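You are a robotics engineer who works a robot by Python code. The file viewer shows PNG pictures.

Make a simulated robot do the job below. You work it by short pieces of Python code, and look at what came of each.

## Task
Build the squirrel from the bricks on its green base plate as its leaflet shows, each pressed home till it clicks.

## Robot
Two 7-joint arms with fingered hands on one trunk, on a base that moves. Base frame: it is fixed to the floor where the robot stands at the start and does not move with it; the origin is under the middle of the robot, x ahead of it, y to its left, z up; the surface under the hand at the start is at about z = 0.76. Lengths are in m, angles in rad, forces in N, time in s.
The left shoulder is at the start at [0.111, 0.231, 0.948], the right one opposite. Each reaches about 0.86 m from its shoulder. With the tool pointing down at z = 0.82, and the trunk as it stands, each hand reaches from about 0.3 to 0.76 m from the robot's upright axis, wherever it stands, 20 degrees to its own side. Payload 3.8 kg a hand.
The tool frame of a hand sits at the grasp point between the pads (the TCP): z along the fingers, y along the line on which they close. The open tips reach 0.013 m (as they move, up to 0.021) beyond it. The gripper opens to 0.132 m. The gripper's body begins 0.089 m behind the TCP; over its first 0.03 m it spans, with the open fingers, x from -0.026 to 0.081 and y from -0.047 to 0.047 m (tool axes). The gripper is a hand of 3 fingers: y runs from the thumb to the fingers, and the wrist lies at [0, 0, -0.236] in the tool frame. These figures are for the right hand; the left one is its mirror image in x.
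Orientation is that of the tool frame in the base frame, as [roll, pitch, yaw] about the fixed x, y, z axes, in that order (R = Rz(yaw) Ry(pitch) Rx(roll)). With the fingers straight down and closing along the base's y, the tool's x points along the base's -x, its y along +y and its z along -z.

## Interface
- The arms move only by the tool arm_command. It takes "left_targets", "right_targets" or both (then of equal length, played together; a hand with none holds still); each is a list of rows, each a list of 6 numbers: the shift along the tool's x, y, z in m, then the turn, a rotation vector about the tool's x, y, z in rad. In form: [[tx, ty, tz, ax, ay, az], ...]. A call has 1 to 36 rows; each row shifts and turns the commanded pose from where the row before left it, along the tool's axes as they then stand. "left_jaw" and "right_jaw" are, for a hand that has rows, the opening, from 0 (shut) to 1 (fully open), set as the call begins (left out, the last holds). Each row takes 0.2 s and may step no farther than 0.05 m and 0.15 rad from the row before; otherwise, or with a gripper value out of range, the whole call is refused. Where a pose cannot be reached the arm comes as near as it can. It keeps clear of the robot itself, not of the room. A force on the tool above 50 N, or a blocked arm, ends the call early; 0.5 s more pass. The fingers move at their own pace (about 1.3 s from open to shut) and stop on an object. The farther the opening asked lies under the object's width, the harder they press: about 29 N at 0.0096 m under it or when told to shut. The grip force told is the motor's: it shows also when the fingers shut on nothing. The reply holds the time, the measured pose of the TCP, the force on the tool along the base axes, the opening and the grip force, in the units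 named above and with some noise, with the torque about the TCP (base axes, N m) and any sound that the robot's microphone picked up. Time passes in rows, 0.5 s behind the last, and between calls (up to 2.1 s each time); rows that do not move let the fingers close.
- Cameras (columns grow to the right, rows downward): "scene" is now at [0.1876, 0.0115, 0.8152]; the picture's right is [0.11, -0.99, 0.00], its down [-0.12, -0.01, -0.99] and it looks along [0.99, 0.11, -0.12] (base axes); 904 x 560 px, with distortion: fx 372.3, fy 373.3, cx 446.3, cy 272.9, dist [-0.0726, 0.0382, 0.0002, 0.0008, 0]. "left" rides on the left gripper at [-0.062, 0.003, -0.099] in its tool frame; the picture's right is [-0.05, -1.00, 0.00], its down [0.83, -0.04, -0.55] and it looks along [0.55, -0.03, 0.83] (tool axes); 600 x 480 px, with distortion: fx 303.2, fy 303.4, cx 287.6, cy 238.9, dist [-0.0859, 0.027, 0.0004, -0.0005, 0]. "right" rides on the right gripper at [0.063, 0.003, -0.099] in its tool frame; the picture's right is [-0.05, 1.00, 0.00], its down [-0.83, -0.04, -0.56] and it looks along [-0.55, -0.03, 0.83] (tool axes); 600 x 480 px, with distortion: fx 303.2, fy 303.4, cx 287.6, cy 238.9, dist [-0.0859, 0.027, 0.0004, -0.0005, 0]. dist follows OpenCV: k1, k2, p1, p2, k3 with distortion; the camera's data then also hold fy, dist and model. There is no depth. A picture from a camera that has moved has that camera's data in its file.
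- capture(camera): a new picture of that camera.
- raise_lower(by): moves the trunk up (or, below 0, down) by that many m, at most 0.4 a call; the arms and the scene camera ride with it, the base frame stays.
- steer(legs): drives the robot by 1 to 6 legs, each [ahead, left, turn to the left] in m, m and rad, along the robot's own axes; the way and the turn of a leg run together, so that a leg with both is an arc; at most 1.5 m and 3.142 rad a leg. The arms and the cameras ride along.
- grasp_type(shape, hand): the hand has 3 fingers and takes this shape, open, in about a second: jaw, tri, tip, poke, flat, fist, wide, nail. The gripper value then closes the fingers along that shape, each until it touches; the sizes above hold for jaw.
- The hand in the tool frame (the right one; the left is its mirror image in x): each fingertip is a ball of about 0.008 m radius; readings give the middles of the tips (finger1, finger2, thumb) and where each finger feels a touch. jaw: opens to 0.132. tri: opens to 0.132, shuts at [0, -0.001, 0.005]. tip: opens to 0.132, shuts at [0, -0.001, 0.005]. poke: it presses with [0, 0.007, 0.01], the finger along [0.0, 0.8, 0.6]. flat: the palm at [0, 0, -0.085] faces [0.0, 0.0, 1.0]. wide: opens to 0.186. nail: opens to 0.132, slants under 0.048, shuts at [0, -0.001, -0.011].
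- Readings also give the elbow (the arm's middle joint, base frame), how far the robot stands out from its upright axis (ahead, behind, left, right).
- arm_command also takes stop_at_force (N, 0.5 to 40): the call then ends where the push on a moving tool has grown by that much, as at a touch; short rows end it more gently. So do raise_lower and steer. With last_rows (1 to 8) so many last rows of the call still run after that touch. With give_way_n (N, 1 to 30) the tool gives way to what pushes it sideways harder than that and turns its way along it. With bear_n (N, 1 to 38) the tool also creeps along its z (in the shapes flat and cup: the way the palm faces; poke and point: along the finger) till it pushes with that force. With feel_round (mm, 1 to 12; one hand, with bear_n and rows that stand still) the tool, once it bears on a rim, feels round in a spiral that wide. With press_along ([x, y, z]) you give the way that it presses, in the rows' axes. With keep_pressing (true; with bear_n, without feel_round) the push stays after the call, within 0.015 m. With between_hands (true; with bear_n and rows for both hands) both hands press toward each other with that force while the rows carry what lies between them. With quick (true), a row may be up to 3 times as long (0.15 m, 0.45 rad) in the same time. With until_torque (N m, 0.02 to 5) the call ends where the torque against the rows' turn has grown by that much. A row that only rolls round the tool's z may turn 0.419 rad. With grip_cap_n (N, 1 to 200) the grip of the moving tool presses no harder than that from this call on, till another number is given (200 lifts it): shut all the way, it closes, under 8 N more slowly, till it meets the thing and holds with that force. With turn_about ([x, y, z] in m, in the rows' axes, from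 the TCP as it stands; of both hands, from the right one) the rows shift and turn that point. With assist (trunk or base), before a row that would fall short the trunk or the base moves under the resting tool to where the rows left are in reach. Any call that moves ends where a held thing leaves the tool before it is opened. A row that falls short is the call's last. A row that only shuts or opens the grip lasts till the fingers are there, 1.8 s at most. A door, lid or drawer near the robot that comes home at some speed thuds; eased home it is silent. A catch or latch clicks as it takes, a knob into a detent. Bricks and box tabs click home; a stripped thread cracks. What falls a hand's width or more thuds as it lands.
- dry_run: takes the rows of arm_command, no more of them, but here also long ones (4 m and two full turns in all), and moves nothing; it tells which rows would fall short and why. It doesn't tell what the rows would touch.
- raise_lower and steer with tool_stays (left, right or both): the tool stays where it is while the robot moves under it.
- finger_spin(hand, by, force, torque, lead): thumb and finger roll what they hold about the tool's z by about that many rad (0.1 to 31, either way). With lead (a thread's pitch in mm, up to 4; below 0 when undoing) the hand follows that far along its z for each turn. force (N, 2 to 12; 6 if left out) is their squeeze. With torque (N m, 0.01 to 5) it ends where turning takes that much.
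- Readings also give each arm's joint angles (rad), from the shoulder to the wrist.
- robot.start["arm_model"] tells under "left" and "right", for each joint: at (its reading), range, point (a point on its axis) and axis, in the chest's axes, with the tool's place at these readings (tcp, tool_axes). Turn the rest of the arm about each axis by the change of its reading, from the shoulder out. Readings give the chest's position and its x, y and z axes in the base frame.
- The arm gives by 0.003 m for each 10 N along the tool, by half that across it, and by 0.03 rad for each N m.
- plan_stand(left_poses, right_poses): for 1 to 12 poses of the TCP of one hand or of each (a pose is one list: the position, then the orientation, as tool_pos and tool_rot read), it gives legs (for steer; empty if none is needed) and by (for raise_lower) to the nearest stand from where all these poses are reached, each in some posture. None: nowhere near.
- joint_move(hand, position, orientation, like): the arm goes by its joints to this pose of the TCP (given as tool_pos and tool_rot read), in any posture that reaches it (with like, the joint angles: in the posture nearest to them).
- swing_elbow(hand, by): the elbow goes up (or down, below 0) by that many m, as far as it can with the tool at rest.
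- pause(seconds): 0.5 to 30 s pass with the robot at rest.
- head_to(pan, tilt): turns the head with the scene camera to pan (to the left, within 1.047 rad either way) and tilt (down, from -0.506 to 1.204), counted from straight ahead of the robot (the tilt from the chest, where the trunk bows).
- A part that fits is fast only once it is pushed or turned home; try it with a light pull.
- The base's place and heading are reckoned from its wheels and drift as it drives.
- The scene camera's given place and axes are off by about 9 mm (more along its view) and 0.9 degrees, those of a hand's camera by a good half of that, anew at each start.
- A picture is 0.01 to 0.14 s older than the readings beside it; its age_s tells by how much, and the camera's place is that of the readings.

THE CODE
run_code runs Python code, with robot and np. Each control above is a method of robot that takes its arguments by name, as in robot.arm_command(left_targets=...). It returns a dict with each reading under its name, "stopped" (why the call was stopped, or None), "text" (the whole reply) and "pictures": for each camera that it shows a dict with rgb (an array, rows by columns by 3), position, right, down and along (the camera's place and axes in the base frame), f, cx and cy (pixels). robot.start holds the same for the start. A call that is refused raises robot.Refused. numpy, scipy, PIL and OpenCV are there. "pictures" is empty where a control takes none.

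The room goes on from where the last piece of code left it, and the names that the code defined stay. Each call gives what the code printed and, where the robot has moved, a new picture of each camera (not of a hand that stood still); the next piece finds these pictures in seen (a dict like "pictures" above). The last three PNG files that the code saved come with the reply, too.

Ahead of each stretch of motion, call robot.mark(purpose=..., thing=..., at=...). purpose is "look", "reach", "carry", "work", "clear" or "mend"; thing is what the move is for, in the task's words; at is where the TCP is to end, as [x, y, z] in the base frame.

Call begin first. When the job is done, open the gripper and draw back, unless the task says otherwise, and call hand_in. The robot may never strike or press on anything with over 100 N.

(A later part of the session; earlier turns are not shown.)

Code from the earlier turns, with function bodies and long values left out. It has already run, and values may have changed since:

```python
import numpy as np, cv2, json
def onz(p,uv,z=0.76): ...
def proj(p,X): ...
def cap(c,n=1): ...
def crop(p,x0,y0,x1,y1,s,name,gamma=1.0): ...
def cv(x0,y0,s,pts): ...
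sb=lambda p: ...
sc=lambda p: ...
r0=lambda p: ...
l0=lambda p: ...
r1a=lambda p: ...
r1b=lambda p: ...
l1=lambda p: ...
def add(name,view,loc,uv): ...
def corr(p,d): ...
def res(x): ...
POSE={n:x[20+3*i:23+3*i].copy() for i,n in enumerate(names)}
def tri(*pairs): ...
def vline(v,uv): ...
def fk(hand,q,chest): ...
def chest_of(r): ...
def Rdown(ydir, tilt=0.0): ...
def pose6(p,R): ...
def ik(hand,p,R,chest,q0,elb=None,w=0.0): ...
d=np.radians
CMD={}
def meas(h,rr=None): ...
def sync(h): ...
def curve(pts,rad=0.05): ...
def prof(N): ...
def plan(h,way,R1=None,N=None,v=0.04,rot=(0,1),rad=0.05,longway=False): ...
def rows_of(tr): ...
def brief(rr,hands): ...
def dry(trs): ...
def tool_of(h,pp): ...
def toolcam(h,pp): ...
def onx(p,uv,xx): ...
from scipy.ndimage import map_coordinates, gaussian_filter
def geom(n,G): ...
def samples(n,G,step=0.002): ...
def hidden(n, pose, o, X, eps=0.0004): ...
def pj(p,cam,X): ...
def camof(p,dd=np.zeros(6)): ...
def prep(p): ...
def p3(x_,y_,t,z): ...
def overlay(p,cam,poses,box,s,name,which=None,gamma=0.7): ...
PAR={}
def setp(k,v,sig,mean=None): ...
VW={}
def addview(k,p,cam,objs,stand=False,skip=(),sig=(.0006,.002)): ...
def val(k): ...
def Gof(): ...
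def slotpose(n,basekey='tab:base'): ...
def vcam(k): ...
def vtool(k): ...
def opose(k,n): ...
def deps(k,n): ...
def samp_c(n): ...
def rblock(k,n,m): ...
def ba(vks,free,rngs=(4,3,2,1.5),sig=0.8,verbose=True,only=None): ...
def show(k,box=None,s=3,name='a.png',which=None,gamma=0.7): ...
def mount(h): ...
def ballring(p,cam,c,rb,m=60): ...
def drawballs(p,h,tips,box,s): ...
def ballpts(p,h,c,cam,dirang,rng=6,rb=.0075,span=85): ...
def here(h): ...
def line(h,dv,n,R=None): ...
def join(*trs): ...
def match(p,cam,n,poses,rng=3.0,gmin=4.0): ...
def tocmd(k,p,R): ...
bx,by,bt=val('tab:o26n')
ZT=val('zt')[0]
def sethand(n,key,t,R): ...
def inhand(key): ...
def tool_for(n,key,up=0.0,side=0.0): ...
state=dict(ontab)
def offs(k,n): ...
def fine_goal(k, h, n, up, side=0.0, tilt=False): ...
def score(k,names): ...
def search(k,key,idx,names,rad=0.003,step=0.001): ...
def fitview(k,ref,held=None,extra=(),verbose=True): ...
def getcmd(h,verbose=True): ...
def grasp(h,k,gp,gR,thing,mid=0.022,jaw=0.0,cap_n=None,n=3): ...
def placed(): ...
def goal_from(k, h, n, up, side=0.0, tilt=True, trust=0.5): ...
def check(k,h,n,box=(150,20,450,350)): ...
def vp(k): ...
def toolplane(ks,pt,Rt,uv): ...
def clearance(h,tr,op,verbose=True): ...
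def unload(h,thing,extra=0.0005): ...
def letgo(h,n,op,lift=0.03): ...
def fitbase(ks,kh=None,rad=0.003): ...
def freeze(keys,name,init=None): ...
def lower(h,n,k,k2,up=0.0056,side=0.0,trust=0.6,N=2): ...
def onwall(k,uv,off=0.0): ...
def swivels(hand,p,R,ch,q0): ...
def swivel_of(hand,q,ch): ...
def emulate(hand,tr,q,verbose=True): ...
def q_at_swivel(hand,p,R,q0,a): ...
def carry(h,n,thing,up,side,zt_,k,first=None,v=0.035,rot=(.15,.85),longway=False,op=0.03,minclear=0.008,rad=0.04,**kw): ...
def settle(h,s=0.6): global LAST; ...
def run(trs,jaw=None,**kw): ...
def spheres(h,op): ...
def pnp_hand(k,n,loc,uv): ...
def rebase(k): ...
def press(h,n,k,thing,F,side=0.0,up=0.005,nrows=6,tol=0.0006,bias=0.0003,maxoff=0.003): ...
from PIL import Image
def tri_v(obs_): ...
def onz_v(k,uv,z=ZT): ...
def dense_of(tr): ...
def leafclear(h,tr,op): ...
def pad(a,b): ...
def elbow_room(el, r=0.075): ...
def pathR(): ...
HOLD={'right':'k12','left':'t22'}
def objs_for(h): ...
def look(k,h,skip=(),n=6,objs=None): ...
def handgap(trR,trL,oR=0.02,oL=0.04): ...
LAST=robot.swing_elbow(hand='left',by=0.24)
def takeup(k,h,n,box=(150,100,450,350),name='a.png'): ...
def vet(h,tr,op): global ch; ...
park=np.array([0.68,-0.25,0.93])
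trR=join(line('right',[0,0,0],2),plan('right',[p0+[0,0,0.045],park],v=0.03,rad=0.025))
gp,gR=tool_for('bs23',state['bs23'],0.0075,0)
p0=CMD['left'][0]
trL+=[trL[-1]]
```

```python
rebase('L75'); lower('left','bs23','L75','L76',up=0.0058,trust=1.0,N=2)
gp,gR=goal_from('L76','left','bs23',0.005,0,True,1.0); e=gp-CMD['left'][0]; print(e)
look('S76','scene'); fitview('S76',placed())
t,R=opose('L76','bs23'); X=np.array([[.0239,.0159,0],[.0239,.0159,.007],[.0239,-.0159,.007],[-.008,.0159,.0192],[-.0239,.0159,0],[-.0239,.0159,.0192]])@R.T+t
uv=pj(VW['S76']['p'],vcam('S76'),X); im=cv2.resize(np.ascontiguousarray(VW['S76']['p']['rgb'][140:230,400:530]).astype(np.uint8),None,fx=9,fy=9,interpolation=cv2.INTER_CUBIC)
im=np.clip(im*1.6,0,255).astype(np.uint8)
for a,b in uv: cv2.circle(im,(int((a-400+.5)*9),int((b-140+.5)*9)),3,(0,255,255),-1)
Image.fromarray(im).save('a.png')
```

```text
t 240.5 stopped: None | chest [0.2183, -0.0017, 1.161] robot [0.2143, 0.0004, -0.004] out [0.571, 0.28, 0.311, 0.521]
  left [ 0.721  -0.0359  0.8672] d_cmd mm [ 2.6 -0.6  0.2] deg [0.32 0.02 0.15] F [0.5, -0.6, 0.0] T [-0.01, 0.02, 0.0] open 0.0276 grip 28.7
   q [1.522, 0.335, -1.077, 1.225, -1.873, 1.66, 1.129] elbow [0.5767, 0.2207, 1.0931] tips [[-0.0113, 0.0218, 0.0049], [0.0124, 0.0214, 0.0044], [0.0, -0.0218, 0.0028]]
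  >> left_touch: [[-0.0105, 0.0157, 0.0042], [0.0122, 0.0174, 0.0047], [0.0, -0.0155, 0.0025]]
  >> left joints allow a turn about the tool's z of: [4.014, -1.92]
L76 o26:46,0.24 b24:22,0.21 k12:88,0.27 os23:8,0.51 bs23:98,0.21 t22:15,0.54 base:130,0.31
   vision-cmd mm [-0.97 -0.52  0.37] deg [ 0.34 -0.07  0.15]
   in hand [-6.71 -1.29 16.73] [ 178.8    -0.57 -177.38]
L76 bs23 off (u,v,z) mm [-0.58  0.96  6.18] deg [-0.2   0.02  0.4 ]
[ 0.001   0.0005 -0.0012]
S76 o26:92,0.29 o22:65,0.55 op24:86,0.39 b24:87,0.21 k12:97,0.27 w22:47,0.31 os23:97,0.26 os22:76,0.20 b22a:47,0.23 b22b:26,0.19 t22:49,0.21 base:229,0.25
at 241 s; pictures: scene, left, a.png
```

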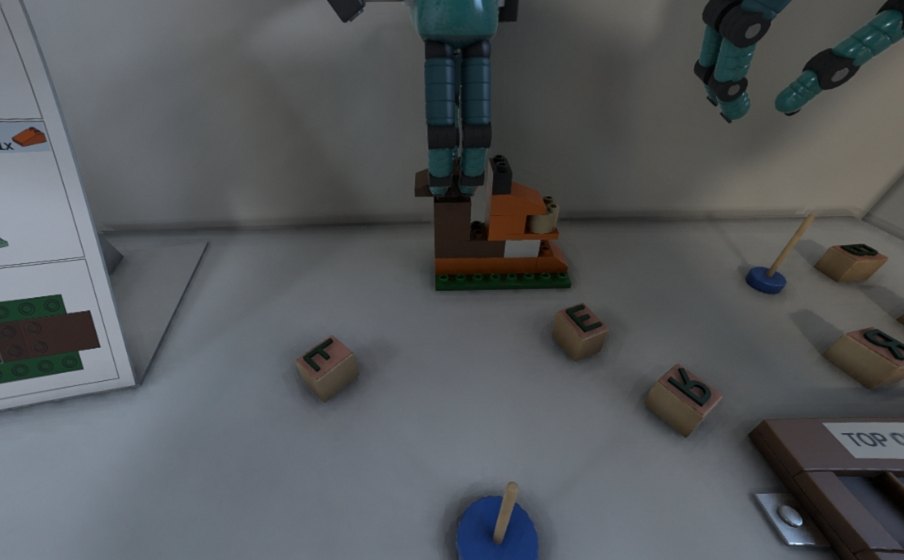

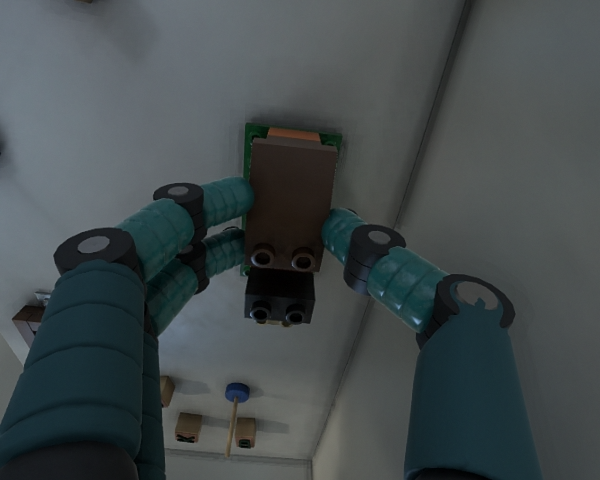

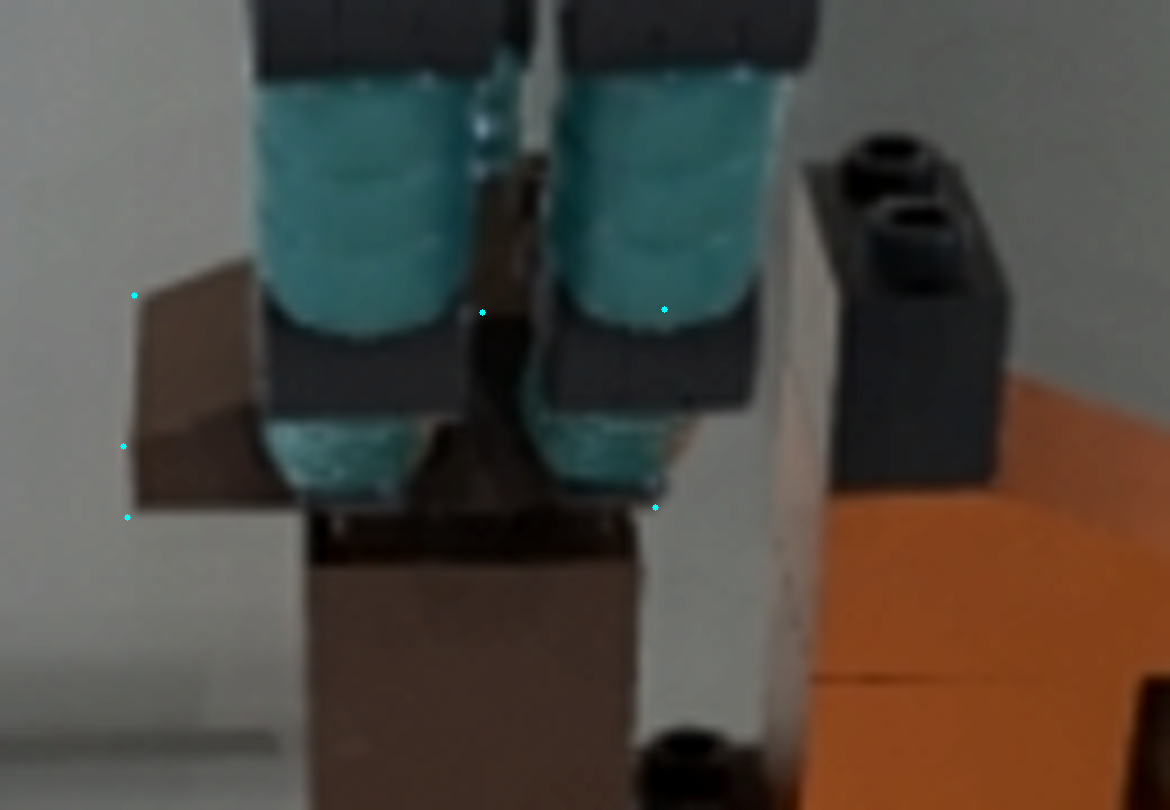

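```python
g_=VW['S76']['p']['rgb'].astype(float).mean(2)
def edge_res(P0,P1):
    out=[]
    for s in np.linspace(.2,.8,7):
        u0,v0=pj(VW['S76']['p'],vcam('S76'),(P0+(P1-P0)*s)[None])[0]; xs_=np.linspace(-3,3,61); pr=map_coordinates(g_,[np.full(61,v0),u0+xs_],order=3)
        mid=(pr[:8].mean()+pr[-8:].mean())/2; i=np.argmin(abs(pr[10:-10]-mid))+10; out.append(xs_[i])
    return np.round(np.mean(out),2)
W_=lambda t,R,p: t+R@np.array(p)
print('slope end px',edge_res(W_(t,R,[.0239,.0159,0]),W_(t,R,[.0239,.0159,.007])),edge_res(W_(t,R,[.0239,.0159,.007]),W_(t,R,[.0239,-.0159,.007])))
tb,Rb3=slotpose('b22a'); print('tail edge px',edge_res(W_(tb,Rb3,[.0159,.0159,0]),W_(tb,Rb3,[.0159,.0159,.0192])),'inner',edge_res(W_(tb,Rb3,[-.0159,.0159,0]),W_(tb,Rb3,[-.0159,.0159,.0192])))
```

```text
slope end px 0.84 0.74
tail edge px 0.56 inner -0.2
at 241 s; pictures: none, as the robot has not moved
```

```python
gp,gR=goal_from('L76','left','bs23',0.005,0.0002,True,1.0)
robot.mark(purpose="work", thing="brown 2x3 slope", at=[float(v) for v in tool_for('bs23',state['bs23'])[0]])
rr=run({'left':plan('left',[gp],gR,N=1)})
look('L77','left'); VW['L77']['cmd']=(meas('left')[0]+[-0.002,0,0.001],meas('left')[1]); fitview('L77',placed(),'bs23'); VW['L77']['cmd']=CMD['left']
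gp,gR=goal_from('L77','left','bs23',0.005,0.0002,True,1.0); e=gp-CMD['left'][0]; print(e)
if np.linalg.norm(e[:2])<0.001:
    ok=press('left','bs23','L77',"brown 2x3 slope",19,side=0.0002,bias=0.0,tol=0.001); print(ok)
    look('L78','left'); VW['L78']['cmd']=(meas('left')[0]+[-0.002,0,0.001],meas('left')[1]); fitview('L78',placed(),'bs23'); show('L78',(150,60,450,420),3.2,'a.png')
```

```text
t 241.0 stopped: None | chest [0.2184, -0.0015, 1.161] robot [0.2143, 0.0004, -0.004] out [0.572, 0.28, 0.311, 0.521]
  left [ 0.7212 -0.0337  0.8656] d_cmd mm [ 1.7  0.9 -0.2] deg [ 0.23 -0.12 -0.02] F [-0.5, -0.1, -0.1] T [0.0, 0.0, 0.0] open 0.0276 grip 29.3
   q [1.522, 0.333, -1.079, 1.218, -1.874, 1.656, 1.117] elbow [0.5767, 0.2207, 1.0931] tips [[-0.0113, 0.0218, 0.0049], [0.0124, 0.0214, 0.0044], [0.0, -0.0218, 0.0028]]
  >> left_touch: [[-0.0116, 0.0161, 0.0047], [0.0121, 0.0171, 0.0054], [-0.0006, -0.0151, 0.0031]]
  >> left joints allow a turn about the tool's z of: [4.014, -1.92]
L77 o26:46,0.22 b24:18,0.19 k12:97,0.24 os23:17,0.17 bs23:104,0.22 t22:11,0.51 base:120,0.30
   vision-cmd mm [-0.21 -1.42 -0.38] deg [ 0.09 -0.12  0.37]
   in hand [-6.69 -1.26 16.72] [ 178.92   -0.69 -177.31]
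L77 bs23 off (u,v,z) mm [ 0.21 -0.5   5.04] deg [-0.05  0.13  0.13]
[-0.0005 -0.     -0.0001]
t 242.3 stopped: None | chest [0.2174, -0.0008, 1.1618] robot [0.2142, 0.0005, -0.004] out [0.572, 0.28, 0.311, 0.52]
  left [ 0.7207 -0.0356  0.86  ] d_cmd mm [ 1.7 -1.  -5.8] deg [-0.01  0.01 -0.06] F [0.2, 2.5, 18.9] T [-0.01, 0.02, -0.02] open 0.0281 grip 28.8
   q [1.515, 0.326, -1.084, 1.201, -1.876, 1.644, 1.103] elbow [0.5762, 0.2172, 1.0855] tips [[-0.0113, 0.0218, 0.0049], [0.0123, 0.0223, 0.0042], [0.0, -0.0218, 0.0028]]
  >> left_mean force: [-0.04, 1.29, 14.2]
  >> left_touch: [[-0.0106, 0.0156, 0.005], [0.0119, 0.0174, 0.0039], [0.0003, -0.015, 0.003]]
  >> right_mean force: [-0.02, 0.04, 0.15]
  >> left joints allow a turn about the tool's z of: [4.014, -1.92]
  >> heard: click
True
L78 o26:46,0.26 b24:15,0.23 k12:87,0.24 os23:21,0.24 bs23:108,0.24 base:138,0.28
   vision-cmd mm [-0.3   0.31 -0.68] deg [ 0.1  -0.17  0.31]
   in hand [-6.91 -1.2  15.53] [ 179.05   -0.47 -177.25]
L78 bs23 off (u,v,z) mm [0.18 0.12 0.32] deg [ 0.19  0.02 -0.16]
at 242 s; pictures: scene, left, a.png
```

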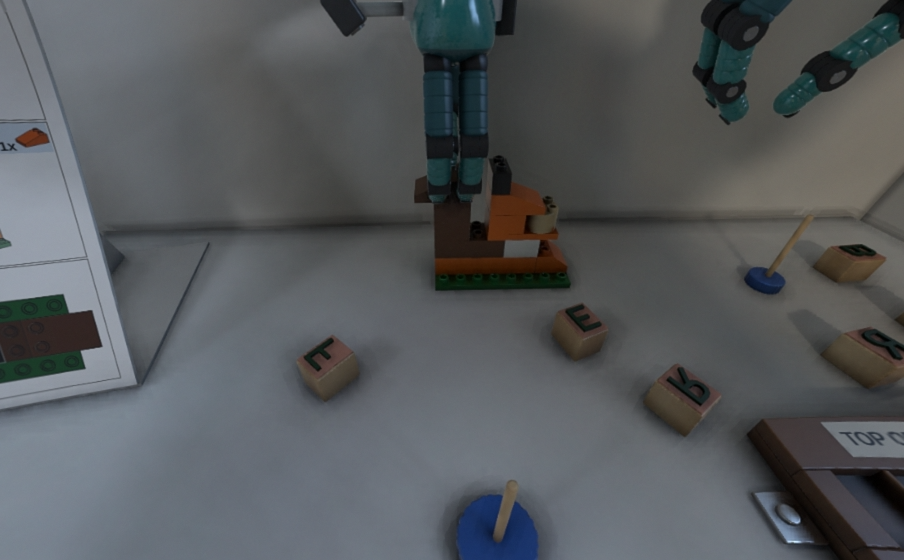

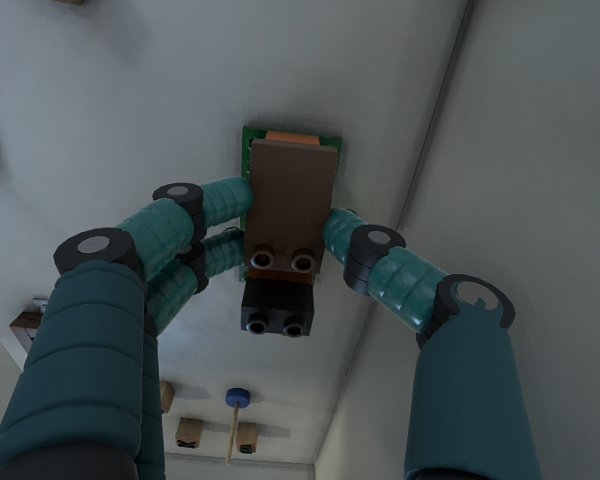

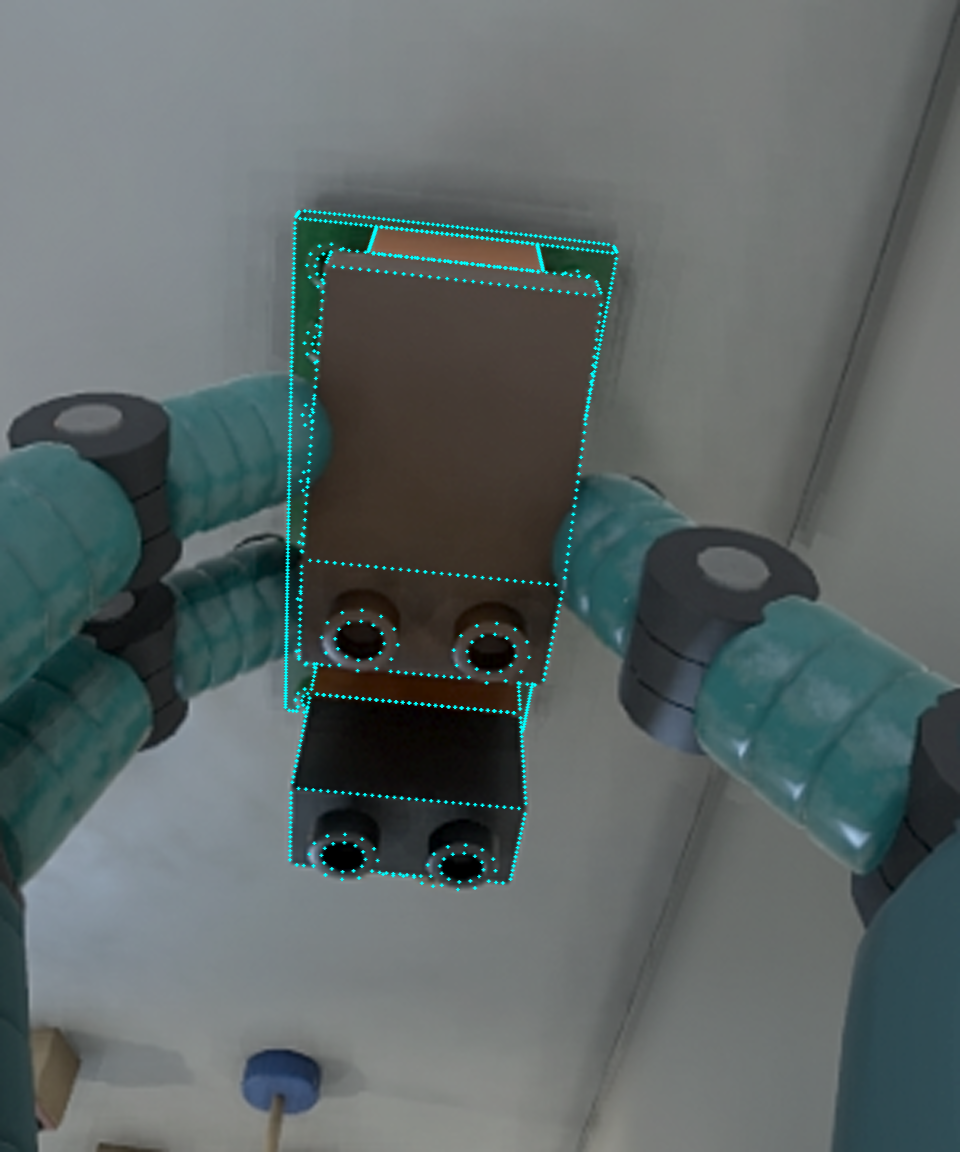

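```python
unload('left',"brown 2x3 slope")
p0=CMD['left'][0]; parkL=np.array([0.645,0.075,0.925])
trL=join(line('left',[0,0,0],2),plan('left',[p0+[0,0,0.05],parkL],v=0.03,rad=0.02))
print(np.array([p for p,_ in trL[:8]]).round(4))
if vet('left',trL,0.048):
    robot.mark(purpose="clear", thing="brown 2x3 slope", at=[float(v) for v in parkL])
    rr=run({'left':trL},jaw={'left':0.048}); state['bs23']='mod:base'; HOLD['left']=None
    look('S79','scene',n=10); fitbase('S79'); show('S79',(400,135,590,305),6,'a.png')
    im=cv2.resize(np.clip(VW['S79']['p']['rgb'][135:305,400:590]*1.7,0,255).astype(np.uint8),None,fx=6,fy=6,interpolation=cv2.INTER_CUBIC); Image.fromarray(im).save('b.png')
    im=cv2.resize(np.clip(VW['S2']['p']['rgb'][10:275,0:290]*1.4,0,255).astype(np.uint8),None,fx=5,fy=5,interpolation=cv2.INTER_CUBIC); Image.fromarray(im).save('c.png')
```

```text
aim left [ 0.7207 -0.0351  0.8501] - tracked mm [  1.8  -0.5 -15.7]
t 243.0 stopped: None | chest [0.2174, 0.0, 1.163] robot [0.2143, 0.0004, -0.004] out [0.571, 0.28, 0.311, 0.521]
  left [ 0.7211 -0.0359  0.8614] d_cmd mm [ 2.1 -1.3  0.9] deg [0.11 0.18 0.06] F [-0.4, -0.3, 0.3] T [-0.03, 0.0, 0.02] open 0.0279 grip 29.0
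   q [1.518, 0.33, -1.082, 1.211, -1.871, 1.653, 1.112] elbow [0.5762, 0.22, 1.0891] tips [[-0.0113, 0.0218, 0.0049], [0.0119, 0.0224, 0.0046], [0.0, -0.0218, 0.0028]]
  >> left_touch: [[-0.0112, 0.0158, 0.005], [0.0121, 0.0168, 0.0049], [0.0006, -0.0146, 0.0028]]
  >> left joints allow a turn about the tool's z of: [4.014, -1.92]
[[ 0.719  -0.0346  0.8605]
 [ 0.719  -0.0346  0.8605]
 [ 0.719  -0.0346  0.8605]
 [ 0.719  -0.0346  0.8671]
 [ 0.719  -0.0346  0.8831]
 [ 0.7162 -0.0305  0.9059]
 [ 0.7018 -0.0091  0.9139]
 [ 0.6863  0.0138  0.9169]]
clear mm: back wall 16 right wall 484 sticks 167 rows 11
leaflet clear mm 106 end 106
hand gap mm 106
  end q [ 1.4   0.72 -0.95  1.84 -1.74  1.81  1.32] elbow [0.557 0.35  1.099] swivel -17 min elbow-wall mm 712 end 838
     [ 1.4   0.33 -1.08  1.22 -1.88  1.65  1.12] [ 1.57  0.72 -0.95  1.84 -1.74  1.81  1.32]
every row is in reach
t 246.5 stopped: None | chest [0.2176, -0.0001, 1.1631] robot [0.2143, 0.0004, -0.004] out [0.502, 0.28, 0.419, 0.521]
  left [0.6455 0.0741 0.9265] d_cmd mm [ 0.5 -0.9  1.5] deg [0.11 0.18 0.06] F [0.1, -0.4, 0.4] T [-0.01, 0.03, 0.03] open 0.0469 grip 0.1
   q [1.496, 0.768, -1.068, 1.84, -1.658, 1.714, 1.335] elbow [0.5605, 0.3572, 1.1275] tips [[-0.0124, 0.0324, 0.006], [0.0122, 0.0322, 0.0054], [-0.0002, -0.0332, 0.0043]]
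  >> left joints allow a turn about the tool's z of: [4.189, -1.745]
base [ 0.7155 -0.0841  1.5023] moved [-0.4  0.2 -1.7] S79/o26:90,0.34 S79/o22:63,0.55 S79/op24:85,0.26 S79/b24:84,0.19 S79/k12:92,0.27 S79/w22:47,0.35 S79/os23:100,0.26 S79/bs23:97,0.29 S79/os22:75,0.25 S79/b22a:20,0.45 S79/b22b:24,0.20 S79/t22:48,0.23 S79/base:232,0.24
at 246 s; pictures: scene, left, a.png, b.png, c.png
```

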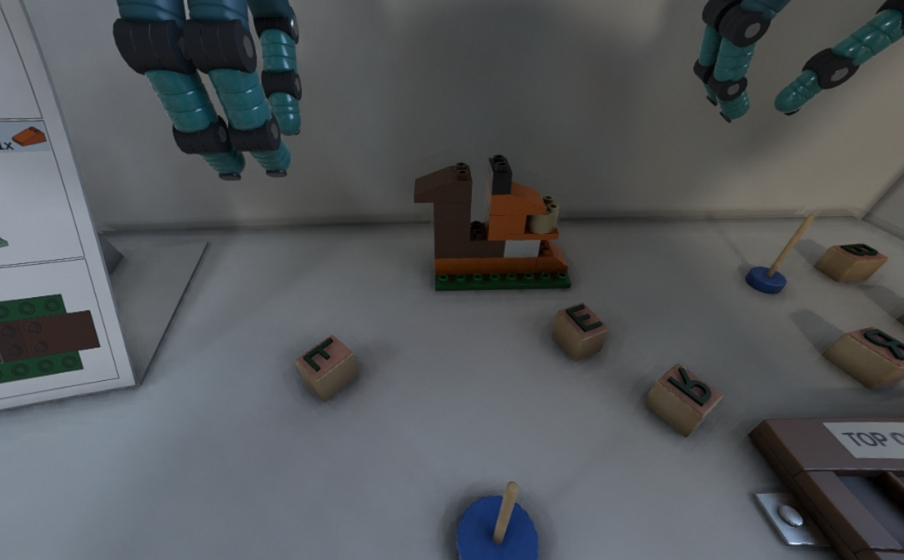

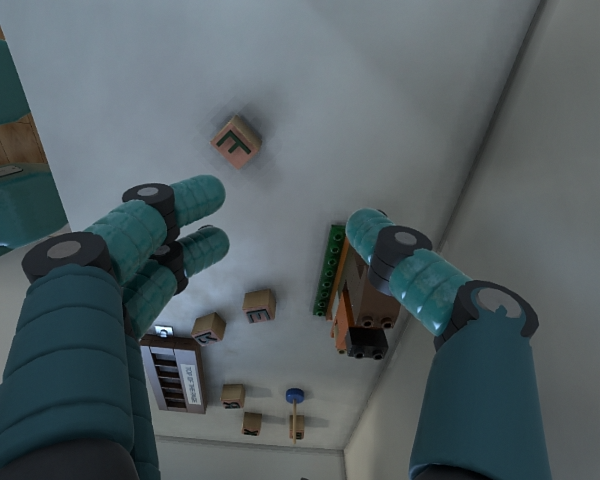

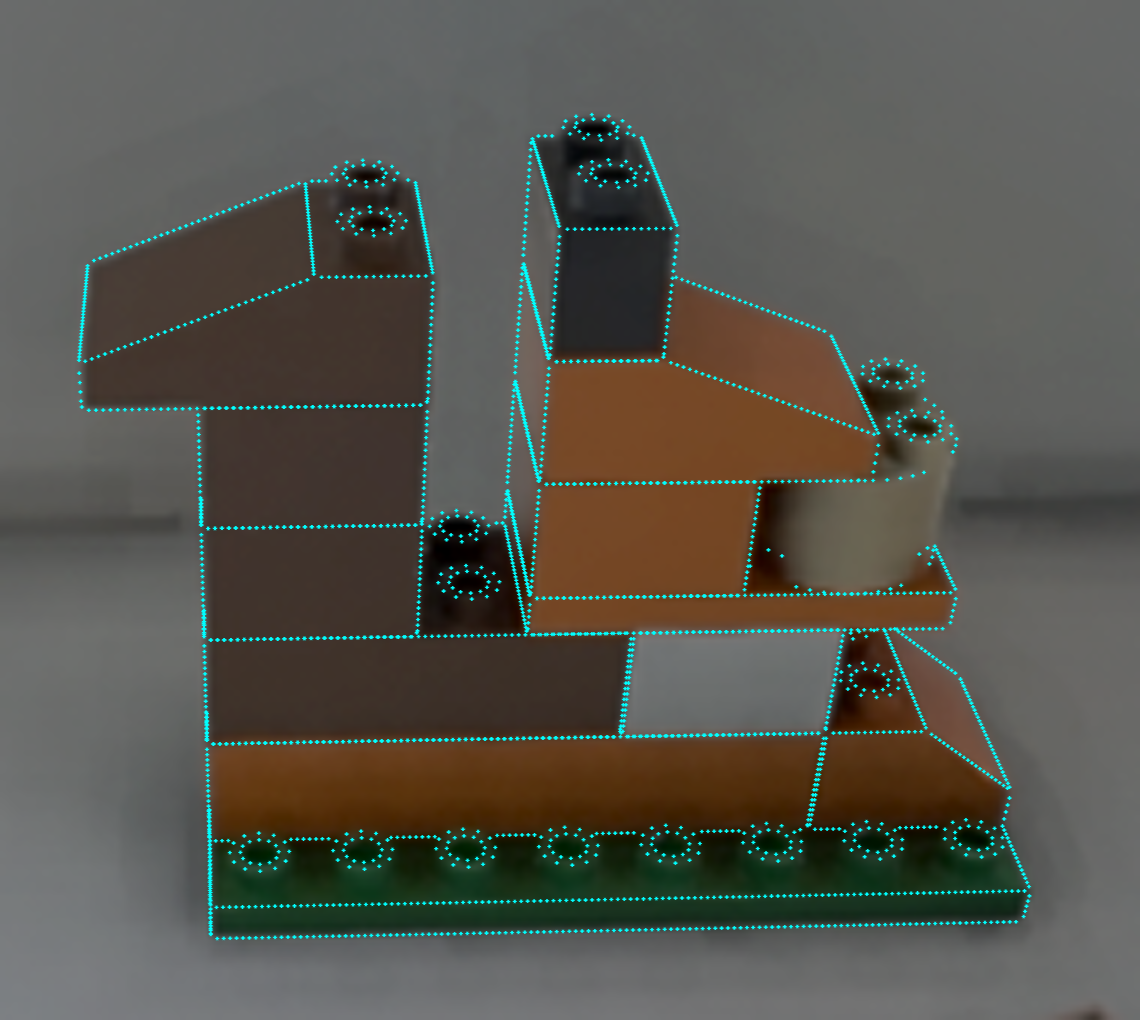

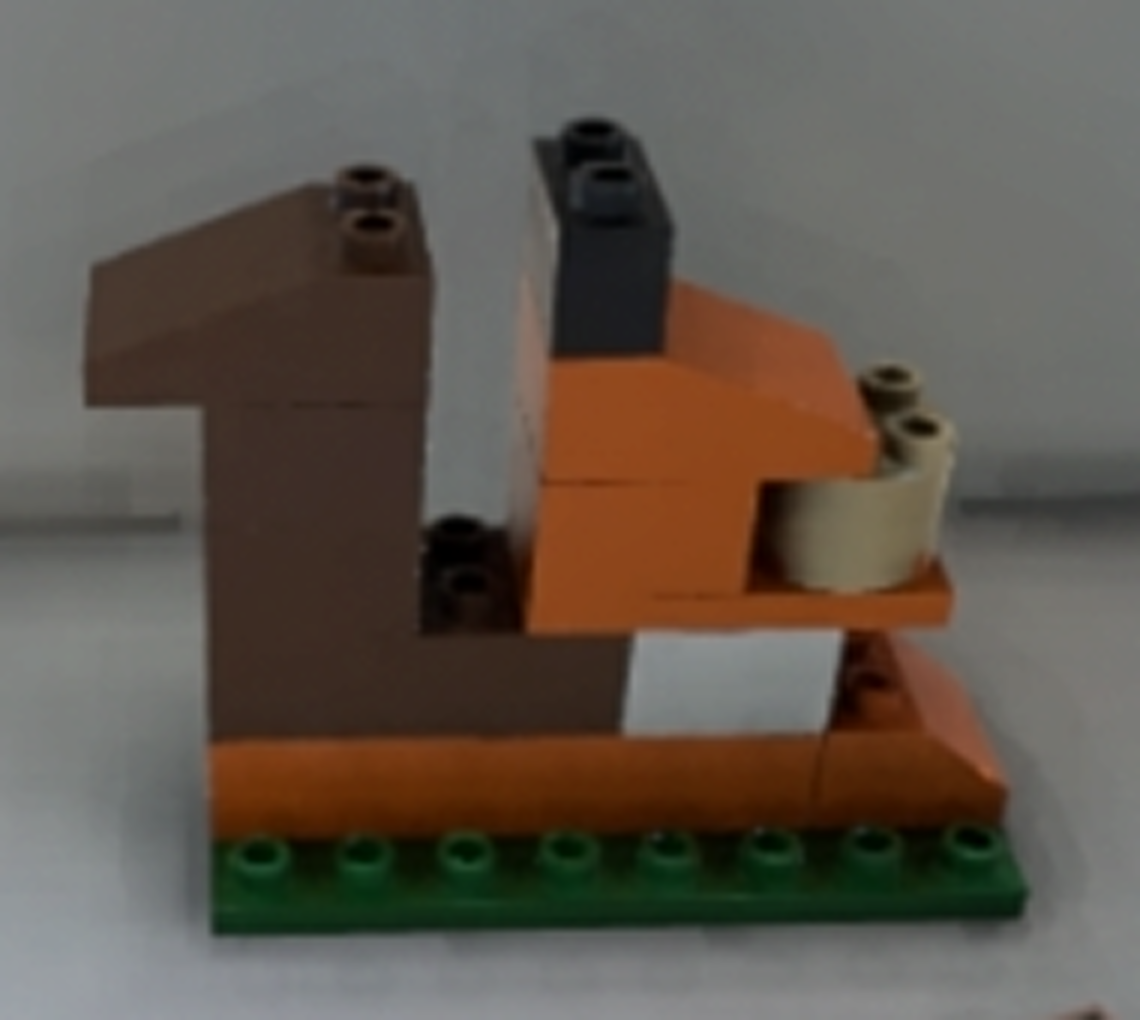

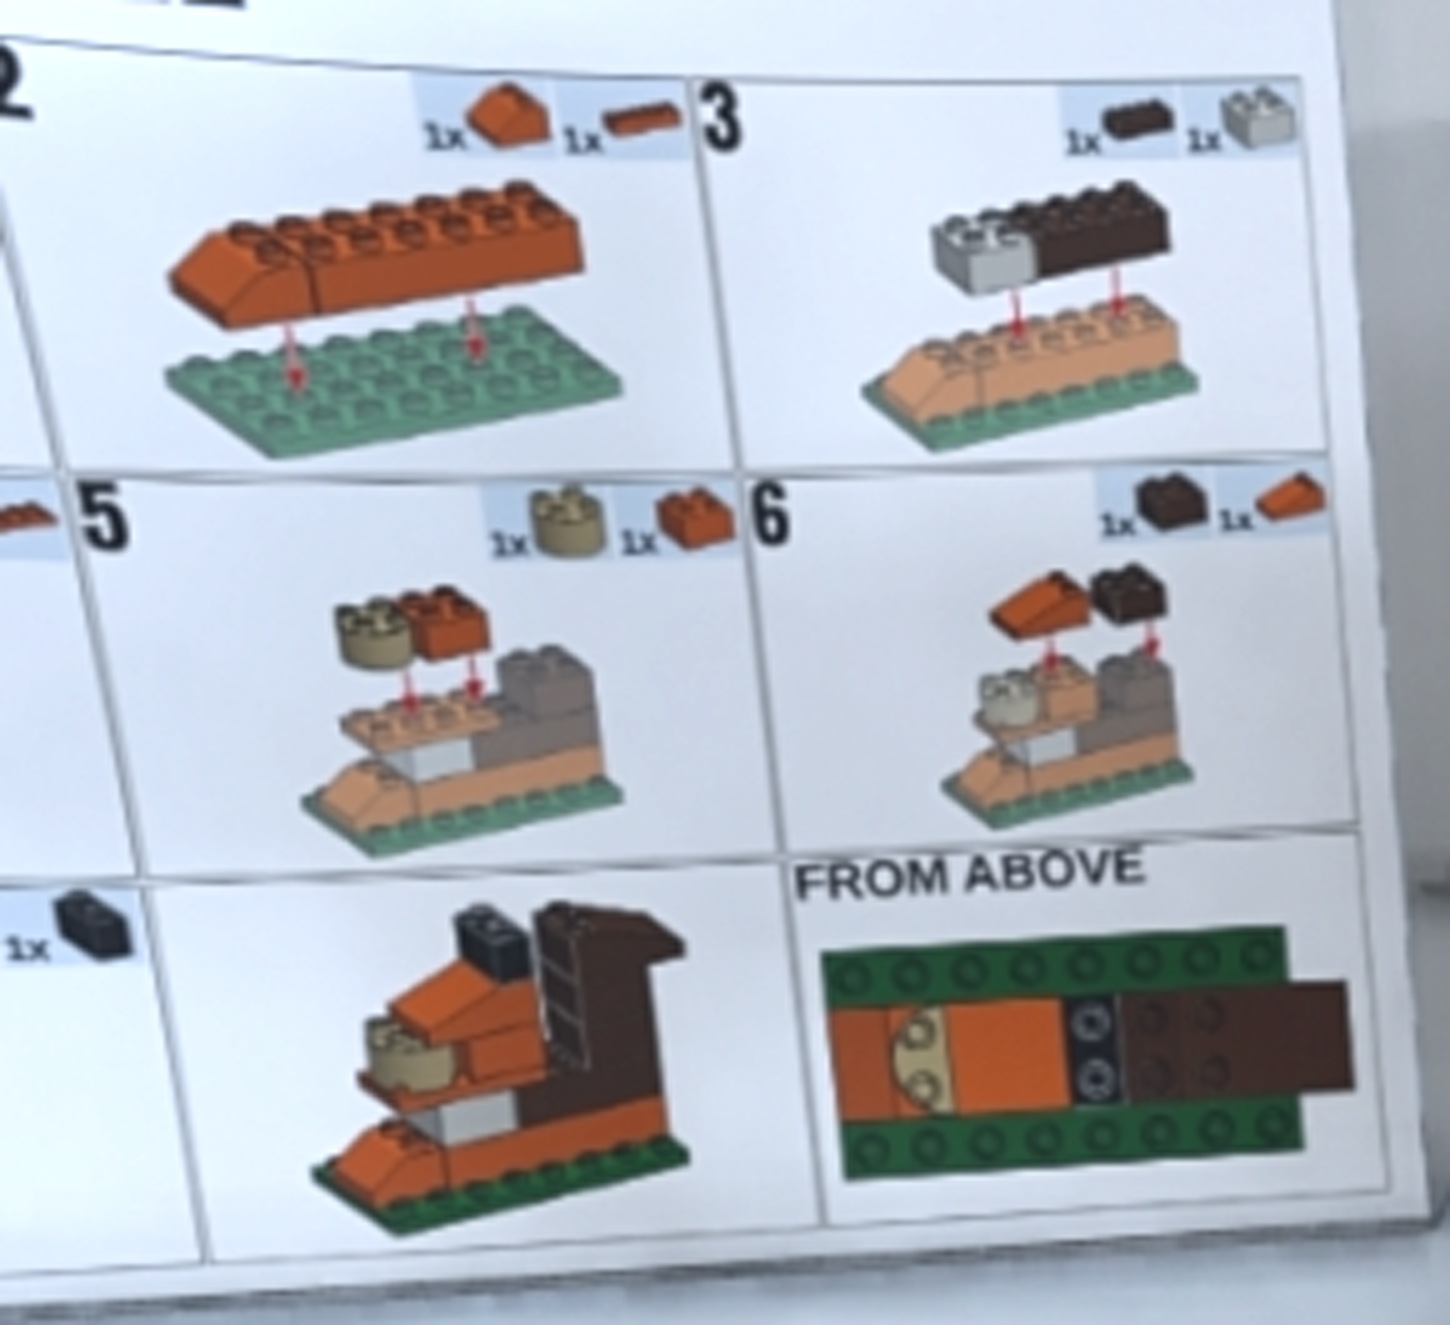

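```python
a=VW['S3']['p']['rgb'].astype(float); b=VW['S79']['p']['rgb'].astype(float)
Image.fromarray(np.clip(np.vstack([a,b])*1.3,0,255).astype(np.uint8)).save('a.png')
print(val('tab:base'), 'start', POSE.get('base') if isinstance(POSE,dict) else None, (bx,by,bt))
print(LAST['left_opening'],LAST['right_opening'],LAST['left_force'],LAST['right_force'])
```

```text
[ 0.7155 -0.0841  1.5023] start [ 0.7166 -0.0822  1.5103] (np.float64(0.5414965858758097), np.float64(-0.009451480050371008), np.float64(1.9245672481812244))
0.0469 0.0269 [0.1, -0.4, 0.4] [0.1, 0.9, -0.3]
at 246 s; pictures: a.png
```

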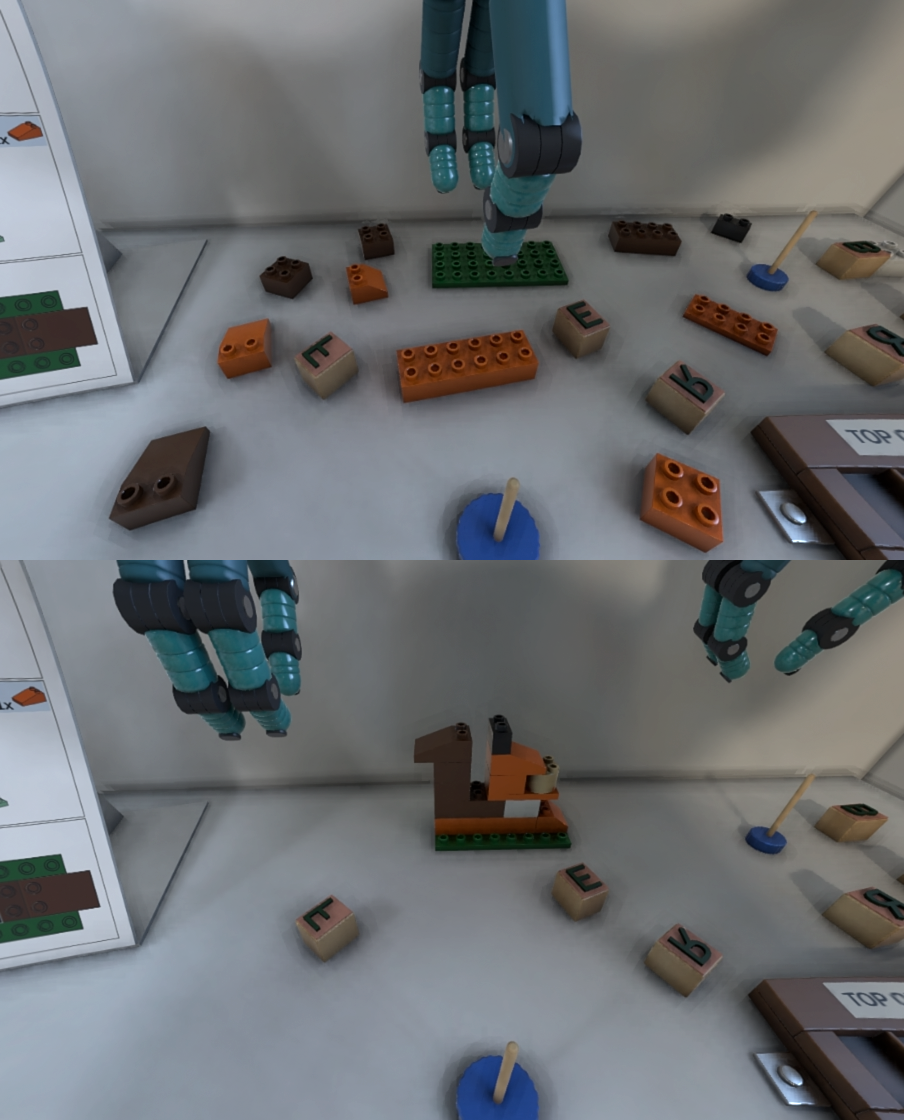

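Request:
hand_in()

```text
Handed in.
```

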